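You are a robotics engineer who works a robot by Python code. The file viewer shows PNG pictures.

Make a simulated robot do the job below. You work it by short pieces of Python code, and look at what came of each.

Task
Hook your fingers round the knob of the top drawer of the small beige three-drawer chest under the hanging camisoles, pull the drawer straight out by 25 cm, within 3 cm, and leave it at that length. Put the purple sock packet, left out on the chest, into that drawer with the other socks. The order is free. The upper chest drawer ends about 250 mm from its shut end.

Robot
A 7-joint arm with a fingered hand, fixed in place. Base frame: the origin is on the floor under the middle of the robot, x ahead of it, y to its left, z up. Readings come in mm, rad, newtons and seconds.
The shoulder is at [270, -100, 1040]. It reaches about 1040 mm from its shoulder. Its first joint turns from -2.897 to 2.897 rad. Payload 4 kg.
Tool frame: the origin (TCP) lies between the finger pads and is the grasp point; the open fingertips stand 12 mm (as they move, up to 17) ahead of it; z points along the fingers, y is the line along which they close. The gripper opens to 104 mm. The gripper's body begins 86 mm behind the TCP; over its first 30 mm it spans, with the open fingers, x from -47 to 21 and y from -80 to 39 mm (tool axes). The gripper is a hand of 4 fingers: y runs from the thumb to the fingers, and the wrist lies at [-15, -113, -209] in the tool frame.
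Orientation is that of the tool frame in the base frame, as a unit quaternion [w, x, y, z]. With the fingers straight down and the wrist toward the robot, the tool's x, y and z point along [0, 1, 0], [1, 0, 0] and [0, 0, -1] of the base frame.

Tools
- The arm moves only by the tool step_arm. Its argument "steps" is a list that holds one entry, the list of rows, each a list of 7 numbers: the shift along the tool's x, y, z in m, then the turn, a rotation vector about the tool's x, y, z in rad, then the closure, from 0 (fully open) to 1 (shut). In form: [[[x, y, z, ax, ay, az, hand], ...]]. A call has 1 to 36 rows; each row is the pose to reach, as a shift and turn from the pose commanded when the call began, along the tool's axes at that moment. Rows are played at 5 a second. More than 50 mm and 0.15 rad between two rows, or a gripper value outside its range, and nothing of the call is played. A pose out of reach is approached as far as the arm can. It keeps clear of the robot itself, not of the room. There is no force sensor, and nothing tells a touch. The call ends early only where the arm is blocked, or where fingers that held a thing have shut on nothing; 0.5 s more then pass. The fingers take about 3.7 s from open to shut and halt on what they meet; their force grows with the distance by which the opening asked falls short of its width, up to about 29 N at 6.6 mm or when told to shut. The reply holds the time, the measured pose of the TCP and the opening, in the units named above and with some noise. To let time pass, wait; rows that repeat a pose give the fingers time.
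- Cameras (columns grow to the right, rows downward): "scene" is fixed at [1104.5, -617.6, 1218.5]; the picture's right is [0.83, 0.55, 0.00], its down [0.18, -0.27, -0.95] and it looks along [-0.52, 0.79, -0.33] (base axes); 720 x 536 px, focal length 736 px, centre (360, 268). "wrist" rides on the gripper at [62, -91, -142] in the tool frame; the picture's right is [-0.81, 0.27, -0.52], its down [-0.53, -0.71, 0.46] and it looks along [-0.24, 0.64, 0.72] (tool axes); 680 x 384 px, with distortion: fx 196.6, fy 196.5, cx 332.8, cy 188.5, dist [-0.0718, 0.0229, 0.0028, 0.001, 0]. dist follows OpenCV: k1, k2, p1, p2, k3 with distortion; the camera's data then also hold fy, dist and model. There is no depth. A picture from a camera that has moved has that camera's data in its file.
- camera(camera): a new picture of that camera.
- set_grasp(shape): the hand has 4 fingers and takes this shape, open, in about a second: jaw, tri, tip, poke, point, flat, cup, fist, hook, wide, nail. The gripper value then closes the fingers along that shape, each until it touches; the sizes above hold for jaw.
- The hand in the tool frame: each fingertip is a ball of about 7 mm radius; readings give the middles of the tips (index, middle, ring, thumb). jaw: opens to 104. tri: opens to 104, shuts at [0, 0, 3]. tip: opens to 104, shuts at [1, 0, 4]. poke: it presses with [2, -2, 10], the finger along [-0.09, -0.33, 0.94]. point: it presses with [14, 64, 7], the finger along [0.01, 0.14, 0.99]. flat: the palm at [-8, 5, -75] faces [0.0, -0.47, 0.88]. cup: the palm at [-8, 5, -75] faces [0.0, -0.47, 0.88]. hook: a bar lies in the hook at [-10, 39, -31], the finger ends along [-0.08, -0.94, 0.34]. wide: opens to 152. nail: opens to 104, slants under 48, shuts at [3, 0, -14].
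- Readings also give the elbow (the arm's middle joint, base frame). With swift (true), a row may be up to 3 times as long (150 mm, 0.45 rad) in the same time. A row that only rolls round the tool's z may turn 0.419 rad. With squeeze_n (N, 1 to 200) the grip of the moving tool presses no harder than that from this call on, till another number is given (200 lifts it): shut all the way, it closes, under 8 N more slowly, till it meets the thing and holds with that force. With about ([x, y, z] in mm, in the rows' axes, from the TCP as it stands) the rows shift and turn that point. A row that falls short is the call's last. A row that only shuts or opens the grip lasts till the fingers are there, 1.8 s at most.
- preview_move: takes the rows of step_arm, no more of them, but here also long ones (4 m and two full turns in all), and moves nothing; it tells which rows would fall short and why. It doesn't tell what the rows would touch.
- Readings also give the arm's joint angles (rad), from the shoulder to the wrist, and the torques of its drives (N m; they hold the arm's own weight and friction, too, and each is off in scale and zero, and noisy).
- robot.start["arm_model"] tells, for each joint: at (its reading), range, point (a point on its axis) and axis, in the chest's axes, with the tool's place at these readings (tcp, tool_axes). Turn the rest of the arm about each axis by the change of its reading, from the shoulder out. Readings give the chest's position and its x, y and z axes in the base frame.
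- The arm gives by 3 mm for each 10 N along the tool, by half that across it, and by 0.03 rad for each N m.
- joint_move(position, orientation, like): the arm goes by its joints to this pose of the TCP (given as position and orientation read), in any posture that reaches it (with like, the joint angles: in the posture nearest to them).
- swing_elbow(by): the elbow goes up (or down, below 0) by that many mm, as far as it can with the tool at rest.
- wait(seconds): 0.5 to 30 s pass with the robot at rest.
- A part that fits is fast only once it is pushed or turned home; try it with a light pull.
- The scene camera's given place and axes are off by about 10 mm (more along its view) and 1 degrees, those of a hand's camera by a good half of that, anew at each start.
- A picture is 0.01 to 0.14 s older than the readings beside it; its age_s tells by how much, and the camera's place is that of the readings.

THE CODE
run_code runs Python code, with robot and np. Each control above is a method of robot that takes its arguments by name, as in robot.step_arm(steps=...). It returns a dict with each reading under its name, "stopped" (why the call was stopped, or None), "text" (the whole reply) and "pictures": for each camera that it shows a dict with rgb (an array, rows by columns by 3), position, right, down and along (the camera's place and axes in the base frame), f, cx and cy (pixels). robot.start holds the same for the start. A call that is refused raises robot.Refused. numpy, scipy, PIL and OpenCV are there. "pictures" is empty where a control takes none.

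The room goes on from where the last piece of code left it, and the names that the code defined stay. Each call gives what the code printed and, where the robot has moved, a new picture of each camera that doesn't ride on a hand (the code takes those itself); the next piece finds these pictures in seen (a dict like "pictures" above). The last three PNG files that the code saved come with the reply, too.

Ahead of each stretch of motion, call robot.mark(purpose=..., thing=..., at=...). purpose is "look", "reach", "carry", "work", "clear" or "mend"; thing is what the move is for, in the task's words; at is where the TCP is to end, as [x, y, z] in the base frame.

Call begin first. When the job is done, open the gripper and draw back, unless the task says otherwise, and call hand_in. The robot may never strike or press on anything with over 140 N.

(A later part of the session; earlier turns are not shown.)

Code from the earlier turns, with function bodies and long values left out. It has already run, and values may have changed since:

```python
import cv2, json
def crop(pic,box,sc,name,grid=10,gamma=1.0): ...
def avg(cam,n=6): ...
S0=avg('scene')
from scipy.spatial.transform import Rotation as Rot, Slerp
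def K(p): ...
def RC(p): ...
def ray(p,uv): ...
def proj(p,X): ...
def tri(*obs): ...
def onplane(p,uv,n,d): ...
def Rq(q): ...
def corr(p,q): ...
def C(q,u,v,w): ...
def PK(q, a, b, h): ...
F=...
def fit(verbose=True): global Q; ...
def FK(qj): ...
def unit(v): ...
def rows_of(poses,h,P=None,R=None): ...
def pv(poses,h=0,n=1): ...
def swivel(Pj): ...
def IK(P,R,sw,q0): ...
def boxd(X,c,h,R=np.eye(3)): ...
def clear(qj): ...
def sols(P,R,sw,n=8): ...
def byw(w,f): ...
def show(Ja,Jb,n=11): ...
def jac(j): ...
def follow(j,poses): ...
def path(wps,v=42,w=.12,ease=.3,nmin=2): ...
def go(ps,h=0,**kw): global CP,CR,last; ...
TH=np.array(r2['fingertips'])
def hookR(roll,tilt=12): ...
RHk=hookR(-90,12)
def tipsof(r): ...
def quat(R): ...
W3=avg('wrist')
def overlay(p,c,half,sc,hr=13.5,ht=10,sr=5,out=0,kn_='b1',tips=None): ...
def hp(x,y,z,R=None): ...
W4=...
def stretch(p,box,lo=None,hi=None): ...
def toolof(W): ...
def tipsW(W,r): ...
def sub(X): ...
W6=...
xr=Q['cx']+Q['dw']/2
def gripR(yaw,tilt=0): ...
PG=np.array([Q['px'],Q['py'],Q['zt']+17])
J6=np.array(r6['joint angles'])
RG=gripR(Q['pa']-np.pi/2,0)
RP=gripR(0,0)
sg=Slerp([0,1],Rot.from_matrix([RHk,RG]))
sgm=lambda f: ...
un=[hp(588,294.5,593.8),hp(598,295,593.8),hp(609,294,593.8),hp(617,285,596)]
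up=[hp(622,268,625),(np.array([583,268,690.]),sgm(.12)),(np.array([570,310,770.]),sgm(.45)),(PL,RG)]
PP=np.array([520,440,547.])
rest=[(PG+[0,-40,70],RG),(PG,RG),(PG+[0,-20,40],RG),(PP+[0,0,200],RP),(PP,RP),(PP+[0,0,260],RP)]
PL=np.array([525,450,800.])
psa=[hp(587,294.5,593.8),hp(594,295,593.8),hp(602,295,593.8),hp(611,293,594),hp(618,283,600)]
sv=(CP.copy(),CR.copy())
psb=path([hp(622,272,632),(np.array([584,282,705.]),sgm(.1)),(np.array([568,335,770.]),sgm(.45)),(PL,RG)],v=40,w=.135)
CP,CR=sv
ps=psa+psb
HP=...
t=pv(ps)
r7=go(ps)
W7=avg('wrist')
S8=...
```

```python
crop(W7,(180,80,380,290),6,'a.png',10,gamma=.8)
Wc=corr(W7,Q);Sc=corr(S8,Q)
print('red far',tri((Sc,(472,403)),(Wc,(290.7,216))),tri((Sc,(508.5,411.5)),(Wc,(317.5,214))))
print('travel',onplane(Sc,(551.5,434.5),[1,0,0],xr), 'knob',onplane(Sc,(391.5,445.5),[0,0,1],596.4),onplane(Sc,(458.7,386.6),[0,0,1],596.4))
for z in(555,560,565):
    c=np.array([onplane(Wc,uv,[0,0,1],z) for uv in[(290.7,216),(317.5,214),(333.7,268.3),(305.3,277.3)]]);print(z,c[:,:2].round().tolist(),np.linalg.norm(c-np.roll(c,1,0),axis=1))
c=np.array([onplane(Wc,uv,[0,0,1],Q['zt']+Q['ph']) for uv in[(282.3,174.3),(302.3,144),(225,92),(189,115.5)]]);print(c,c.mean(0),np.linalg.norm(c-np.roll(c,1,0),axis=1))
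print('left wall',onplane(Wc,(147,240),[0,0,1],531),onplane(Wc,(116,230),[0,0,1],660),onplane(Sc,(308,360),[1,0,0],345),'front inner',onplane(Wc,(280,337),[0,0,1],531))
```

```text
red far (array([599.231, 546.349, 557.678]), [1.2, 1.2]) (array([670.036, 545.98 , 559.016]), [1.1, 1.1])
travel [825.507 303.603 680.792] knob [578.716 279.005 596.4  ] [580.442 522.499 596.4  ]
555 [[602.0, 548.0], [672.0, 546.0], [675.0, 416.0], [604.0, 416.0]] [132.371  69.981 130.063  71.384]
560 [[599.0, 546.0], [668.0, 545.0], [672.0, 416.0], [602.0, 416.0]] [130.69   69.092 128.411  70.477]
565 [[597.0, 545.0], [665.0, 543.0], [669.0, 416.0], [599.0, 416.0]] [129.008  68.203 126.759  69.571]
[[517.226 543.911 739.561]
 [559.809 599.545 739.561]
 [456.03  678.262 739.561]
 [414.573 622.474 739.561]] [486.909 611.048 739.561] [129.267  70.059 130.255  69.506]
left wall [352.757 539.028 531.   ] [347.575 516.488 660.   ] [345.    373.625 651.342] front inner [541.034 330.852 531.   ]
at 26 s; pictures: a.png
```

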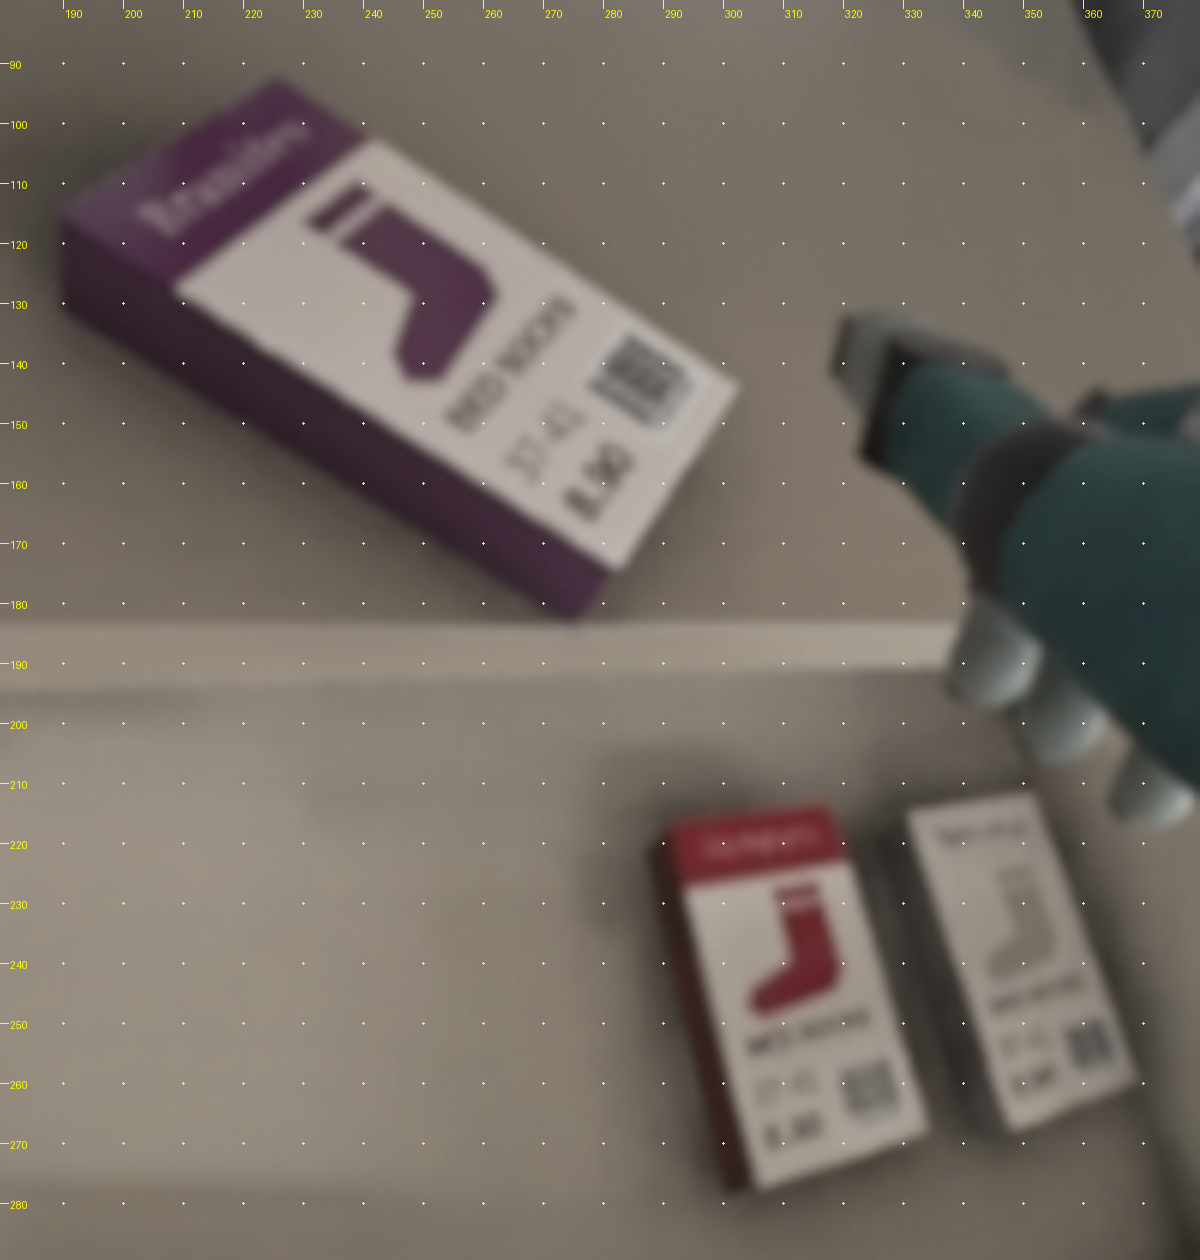

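```python
PG=np.array([487,610.8,731.5])+RG[:,0]*2
robot.mark(purpose='reach',thing='purple sock packet',at=list(map(float,PG)))
ps=path([(PG+[8,-35,52],RG),(PG+[0,0,30],RG),(PG,RG)],v=28)
print(np.array([p for p,_ in ps]).round());t=pv(ps);print(t)
if t.startswith('every'):
    r9=go(ps,0);W9=avg('wrist',3);crop(W9,(200,80,480,384),3,'a.png',20,gamma=.8)
    if not r9['stopped'] and np.linalg.norm(np.array(r9['position'])-PG)<4:
        r10=go([(CP,CR)],1,squeeze_n=12);W10=avg('wrist');S10=avg('scene')
        crop(W10,(200,80,480,384),3,'b.png',20,gamma=.8);crop(S10,(330,170,510,340),6,'c.png',20)
```

```text
[[523. 459. 800.]
 [518. 478. 799.]
 [511. 503. 797.]
 [505. 527. 794.]
 [500. 550. 790.]
 [494. 573. 785.]
 [489. 598. 776.]
 [485. 612. 759.]
 [485. 612. 742.]
 [485. 612. 732.]]
every row is in reach
time: 29.0
position: [484.9, 612.9, 730.9]
orientation: [-0.001, 0.323, 0.947, 0.001]
grip_width: 101.8
shape: jaw
fingertips: [[5.4, 58.2, 2.7], [-10.1, 57.9, 3.6], [-28.1, 60.5, 0.0], [-0.2, -59.8, 1.9]]
joint angles: [-1.119, 1.051, 0.311, 1.504, 1.44, -0.435, -1.3]
joint torques: [-0.01, -29.48, 2.21, -7.05, -0.29, -0.03, 0.08]
elbow: [425.1, 250.7, 1218.1]
joints allow a turn about the tool's z of: [1.745, -2.094]
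chest position: [271.7, 0.9, 1038.3]
chest axes: [[1.0, 0.0, -0.0015], [0.0, 1.0, -0.001], [0.0015, 0.001, 1.0]] 
err [-0.516  0.879 -0.6  ] [ 0.003  0.001 -0.001]
time: 31.1
position: [485.2, 612.7, 731.0]
orientation: [-0.001, 0.323, 0.946, 0.001]
grip_width: 64.6
shape: jaw
fingertips: [[5.9, 39.6, 4.1], [-11.6, 38.8, 4.4], [-28.3, 39.5, 0.8], [0.5, -39.9, 2.7]]
joint angles: [-1.119, 1.051, 0.311, 1.504, 1.438, -0.435, -1.299]
joint torques: [0.0, -29.05, 2.4, -7.33, -0.28, -0.12, 0.1]
elbow: [425.1, 250.7, 1218.1]
joints allow a turn about the tool's z of: [1.745, -2.094]
chest position: [271.7, 0.8, 1038.3]
chest axes: [[1.0, 0.0, -0.0015], [0.0, 1.0, -0.001], [0.0015, 0.001, 1.0]] 
err [-0.216  0.679 -0.5  ] [ 0.003  0.001 -0.002]
at 31 s; pictures: scene, a.png, b.png, c.png
```

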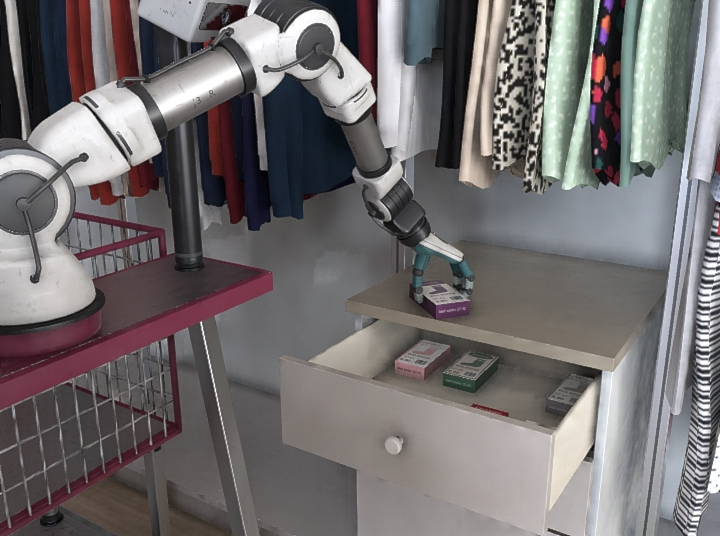

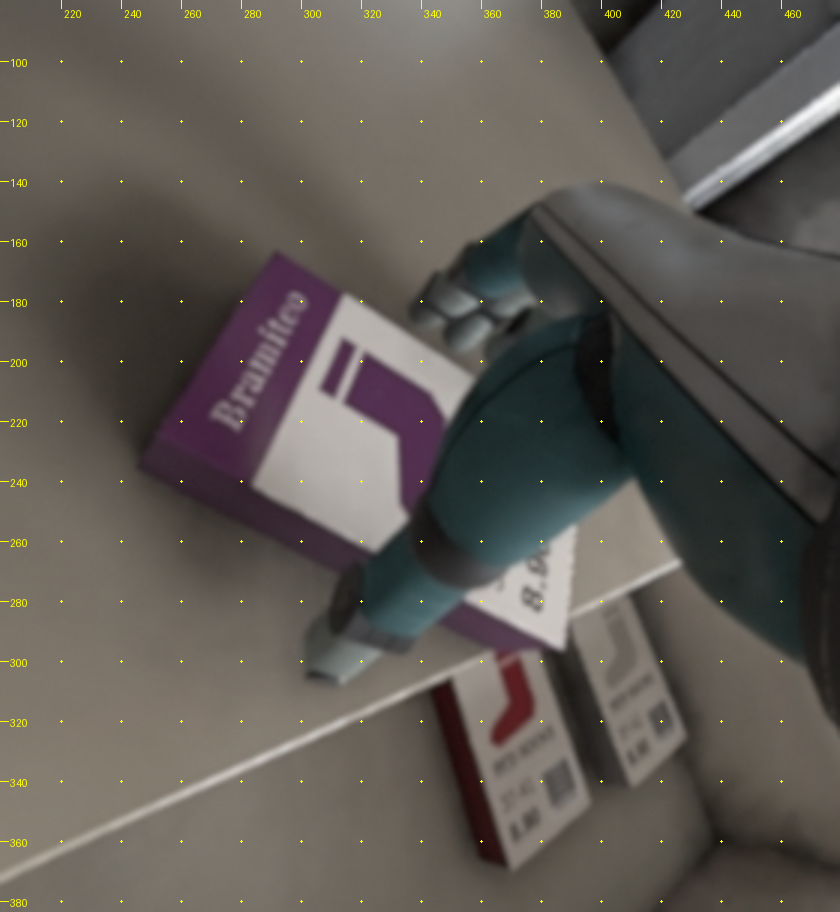

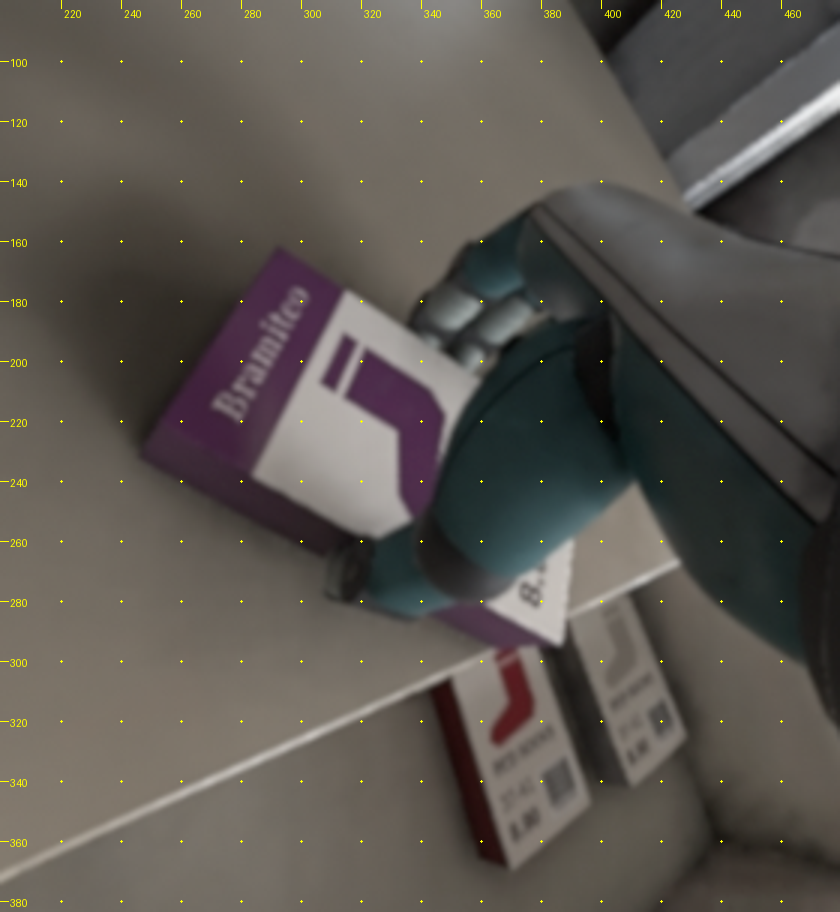

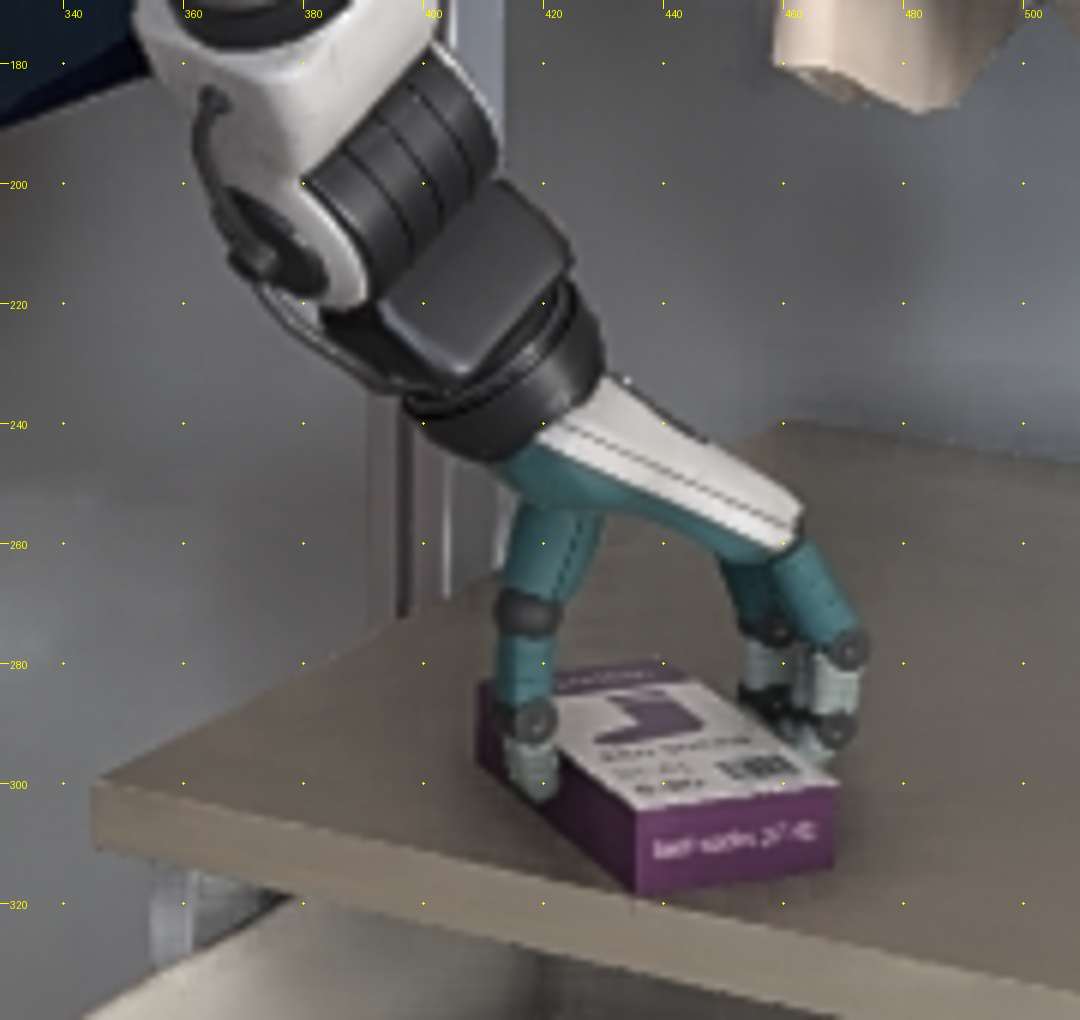

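```python
Wd=corr(W10,Q)
print(tri((Wc,(305.3,277.6)),(Wd,(370,368.5))),tri((Wc,(334,268)),(Wd,(396.3,346.7))))
RP=gripR(0,0);PP=np.array([525,426,549.5]);sp=Slerp([0,1],Rot.from_matrix([RG,RP]));spm=lambda f:sp(f).as_matrix()
robot.mark(purpose='carry',thing='purple sock packet',at=list(map(float,PP)))
ps=path([(PG+[0,-2,24],RG),(np.array([497,555,768.]),spm(.25)),(np.array([517,465,765.]),spm(.8)),(np.array([525,428,725.]),RP),(np.array([525,426,660.]),RP),(PP+[0,0,8],RP)],v=26)+[(PP+[0,0,3],RP),(PP,RP)]
cor=np.array([[a-2,b_,c] for a in(-65,0,65) for b_ in(-48,48) for c in(-9,20)]+[[62,-91,-142]])
for p,R in ps:
    X=p+cor@R.T;print(p.round(),boxd(X,np.array([580,814,698.5]),np.array([267,270,12.5])).min().round(),boxd(X,np.array([580,317,596]),np.array([246,14,85])).min().round(),end=' | ')
t=pv(ps,1);print(len(ps),t)
if t.startswith('every'):
    r11=go(ps,1);W11=avg('wrist');S11=avg('scene')
    crop(W11,(0,0,680,384),2,'a.png',20,gamma=.8);crop(W11,(200,80,480,384),3,'b.png',20,gamma=.8);crop(S11,(260,200,680,536),3,'c.png',20)
```

```text
(array([603.591, 415.836, 558.583]), [1.5, 1.5]) (array([674.143, 417.041, 558.825]), [0.4, 0.4])
[485. 612. 743.] 12.0 206.0 | [486. 609. 757.] 26.0 207.0 | [490. 588. 765.] 34.0 187.0 | [496. 558. 768.] 37.0 159.0 | [501. 535. 768.] 37.0 139.0 | [506. 513. 767.] 36.0 121.0 | [511. 492. 767.] 36.0 105.0 | [515. 472. 766.] 35.0 92.0 | [520. 452. 759.] 37.0 75.0 | [524. 432. 737.] 47.0 49.0 | [525. 427. 714.] 54.0 32.0 | [525. 426. 688.] 55.0 28.0 | [525. 426. 662.] 57.0 28.0 | [525. 426. 636.] 68.0 28.0 | [525. 426. 611.] 70.0 28.0 | [525. 426. 585.] 58.0 28.0 | [525. 426. 567.] 56.0 28.0 | [525. 426. 558.] 56.0 28.0 | [525. 426. 552.] 56.0 28.0 | [525. 426. 550.] 56.0 28.0 | 20 every row is in reach
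time: 35.5
position: [525.8, 426.3, 550.8]
orientation: [0.0, 0.705, 0.709, -0.001]
grip_width: 63.7
shape: jaw
fingertips: [[5.9, 38.9, 3.9], [-11.6, 38.8, 4.4], [-26.7, 39.2, 0.0], [-0.1, -40.9, 2.9]]
joint angles: [-1.11, 1.302, 0.244, 1.667, 1.412, -0.824, -0.353]
joint torques: [-0.93, -25.03, 1.95, -2.12, -0.03, -0.15, 0.07]
elbow: [445.5, 279.4, 1116.8]
joints allow a turn about the tool's z of: [4.887, -4.712]
chest position: [271.7, 0.6, 1038.3]
chest axes: [[1.0, 0.0, -0.0015], [0.0, 1.0, -0.0008], [0.0015, 0.0008, 1.0]] 
err [0.8 0.3 1.3] [-0.001  0.001  0.006]
at 36 s; pictures: scene, a.png, b.png, c.png
```

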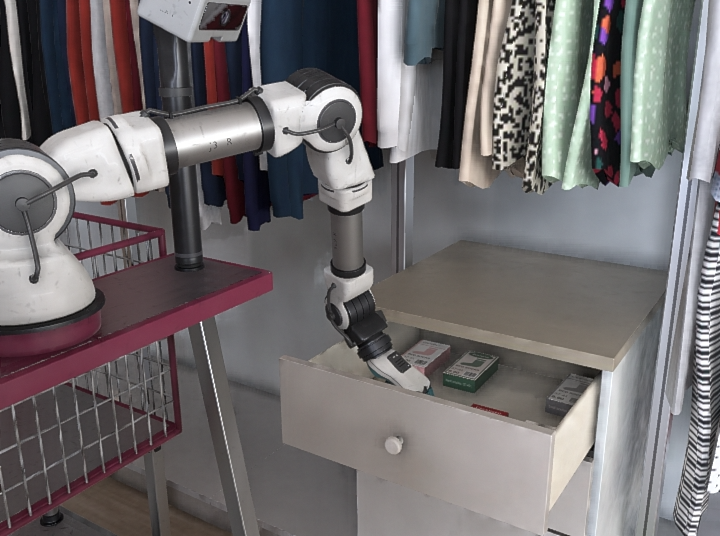

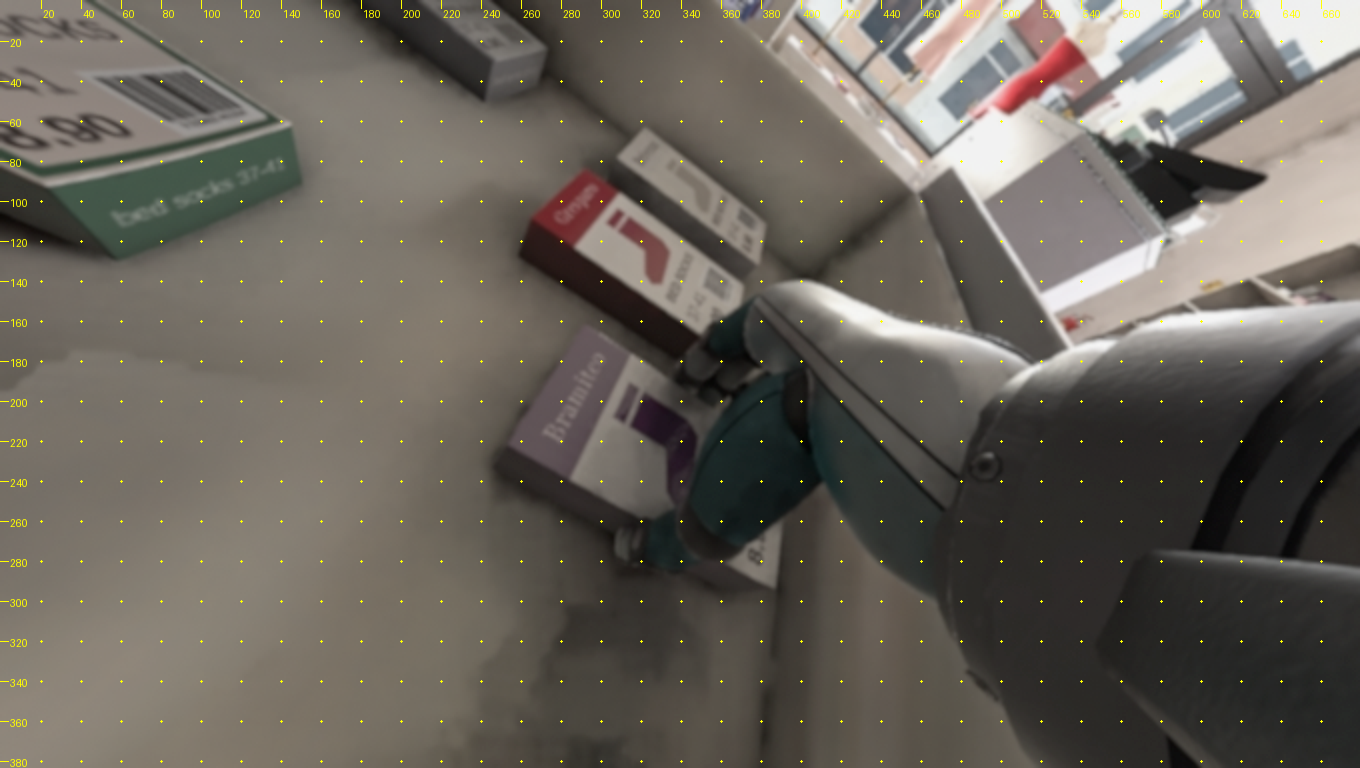

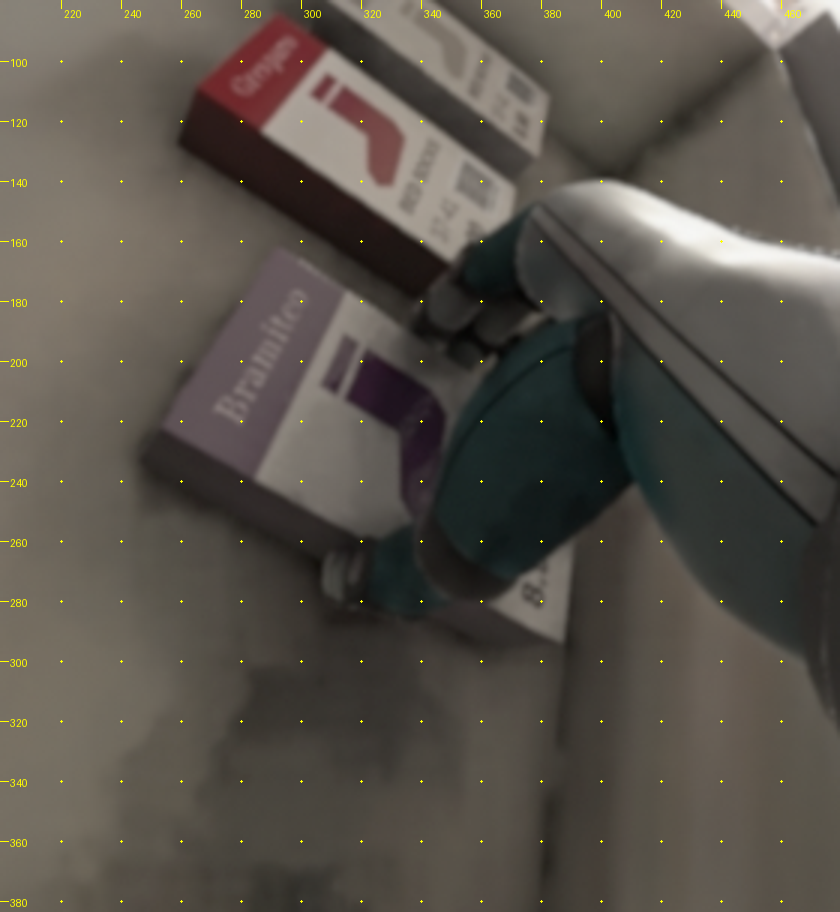

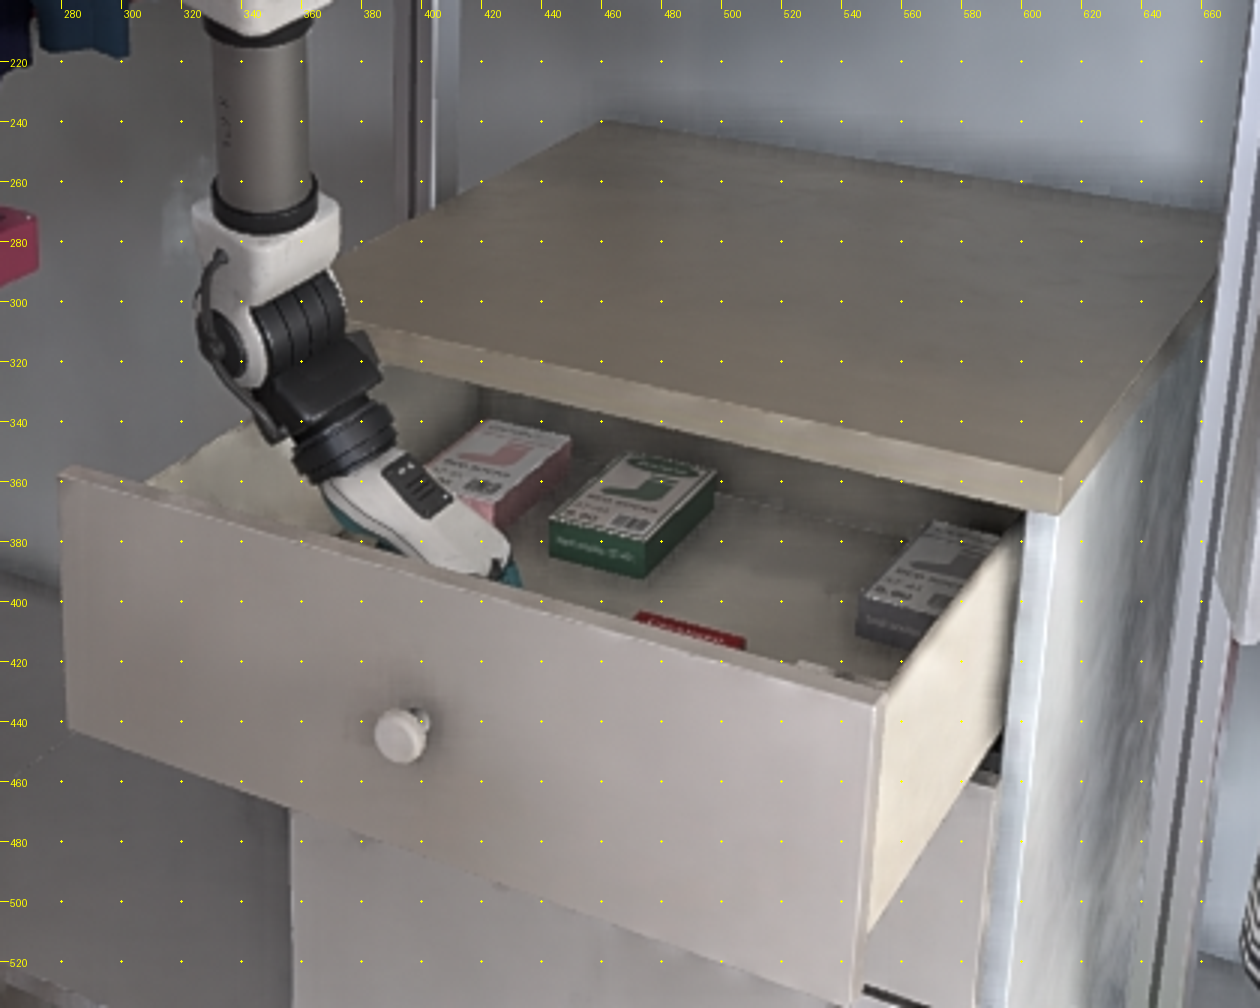

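```python
PE=np.array([560,420,810.])
robot.mark(purpose='clear',thing='purple sock packet',at=list(map(float,PE)))
ps=[(CP,CR)]+path([(PP+[0,0,60],RP),(PP+[5,0,150],RP),(PE,RP)],v=32)
hs=[.15 if p[2]<600 else 0 for p,_ in ps]
t=pv(ps,hs);print(len(ps),t)
if t.startswith('every'):
    r12=go(ps,hs);W12=avg('wrist');S12=avg('scene')
    crop(W12,(0,0,680,384),2,'a.png',20,gamma=.8);crop(S12,(260,200,680,536),3,'c.png',20)
    def loc(img,tpl):
        m=cv2.matchTemplate(img,tpl,cv2.TM_CCOEFF_NORMED);return cv2.minMaxLoc(m)[1::2]
    print('knob template was at (380,430):',loc(S12['rgb'],S8['rgb'][430:460,380:410]))
```

```text
12 every row is in reach
time: 39.0
position: [559.4, 420.2, 809.8]
orientation: [-0.001, 0.705, 0.709, -0.001]
grip_width: 104.2
shape: jaw
fingertips: [[5.2, 59.7, 3.2], [-10.5, 58.8, 4.0], [-28.2, 59.0, 0.4], [-0.1, -59.3, 1.8]]
joint angles: [-0.951, 0.77, 0.374, 1.894, 1.744, -0.864, -0.785]
joint torques: [-0.44, -23.56, 1.65, -6.34, -0.46, -0.57, 0.12]
elbow: [446.6, 168.7, 1319.7]
joints allow a turn about the tool's z of: [4.887, -4.887]
chest position: [272.3, 0.7, 1039.2]
chest axes: [[1.0, 0.0, -0.0016], [0.0, 1.0, -0.0006], [0.0016, 0.0006, 1.0]] 
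err [-0.6  0.2 -0.2] [0.    0.003 0.006]
knob template was at (380,430): (0.9976630806922913, (380, 430))
at 39 s; pictures: scene, a.png, c.png
```

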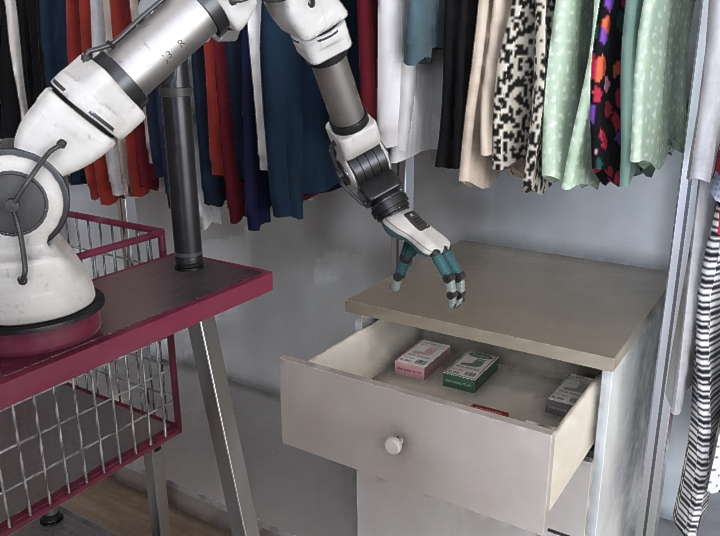

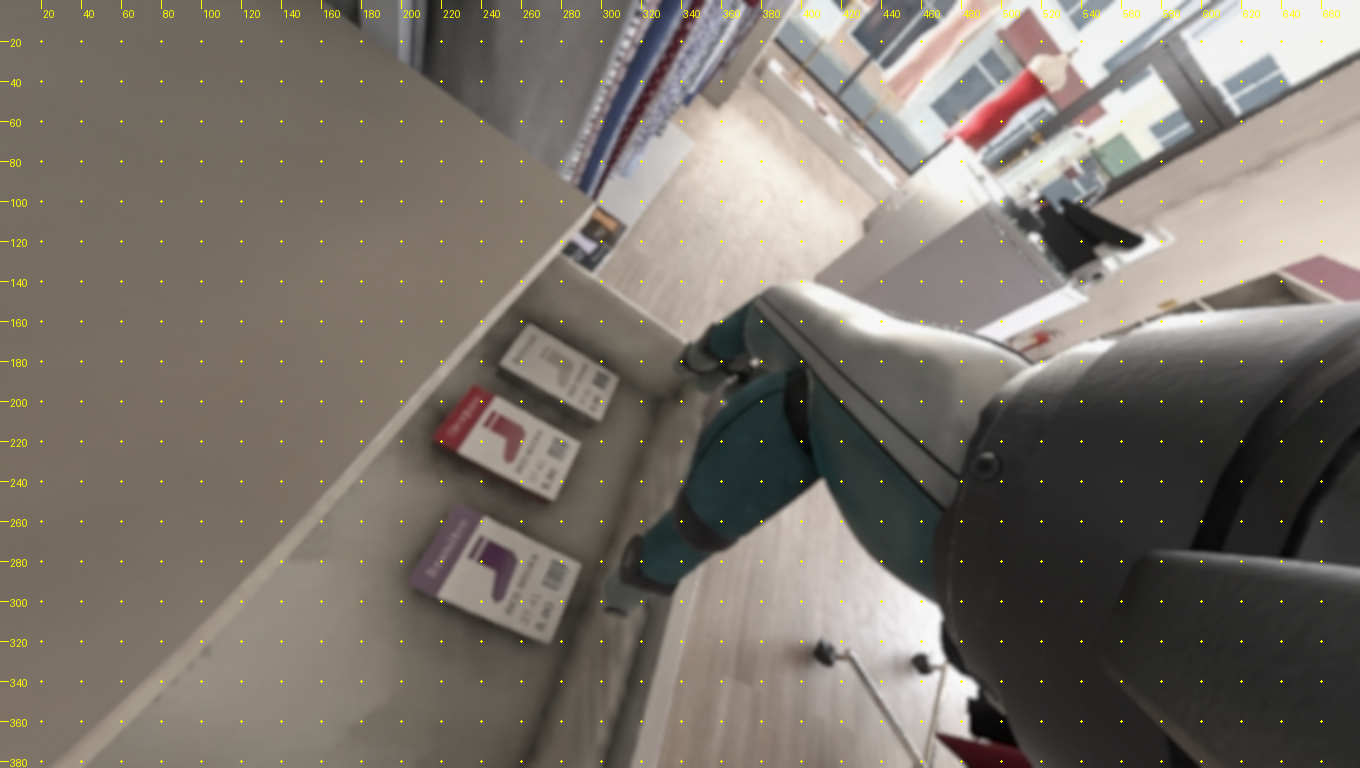

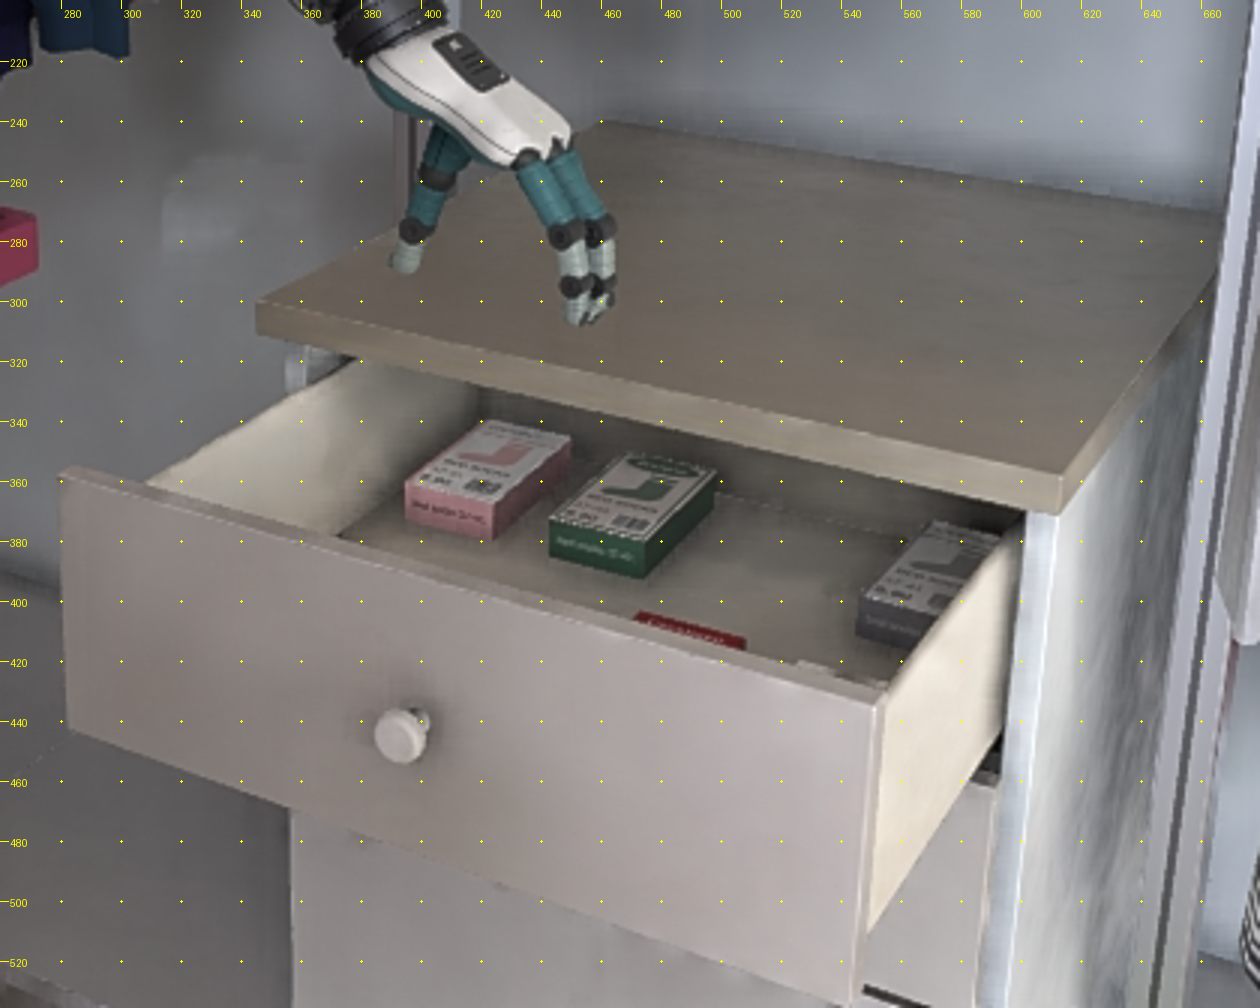

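Request:
hand_in()

```text
Handed in.
```

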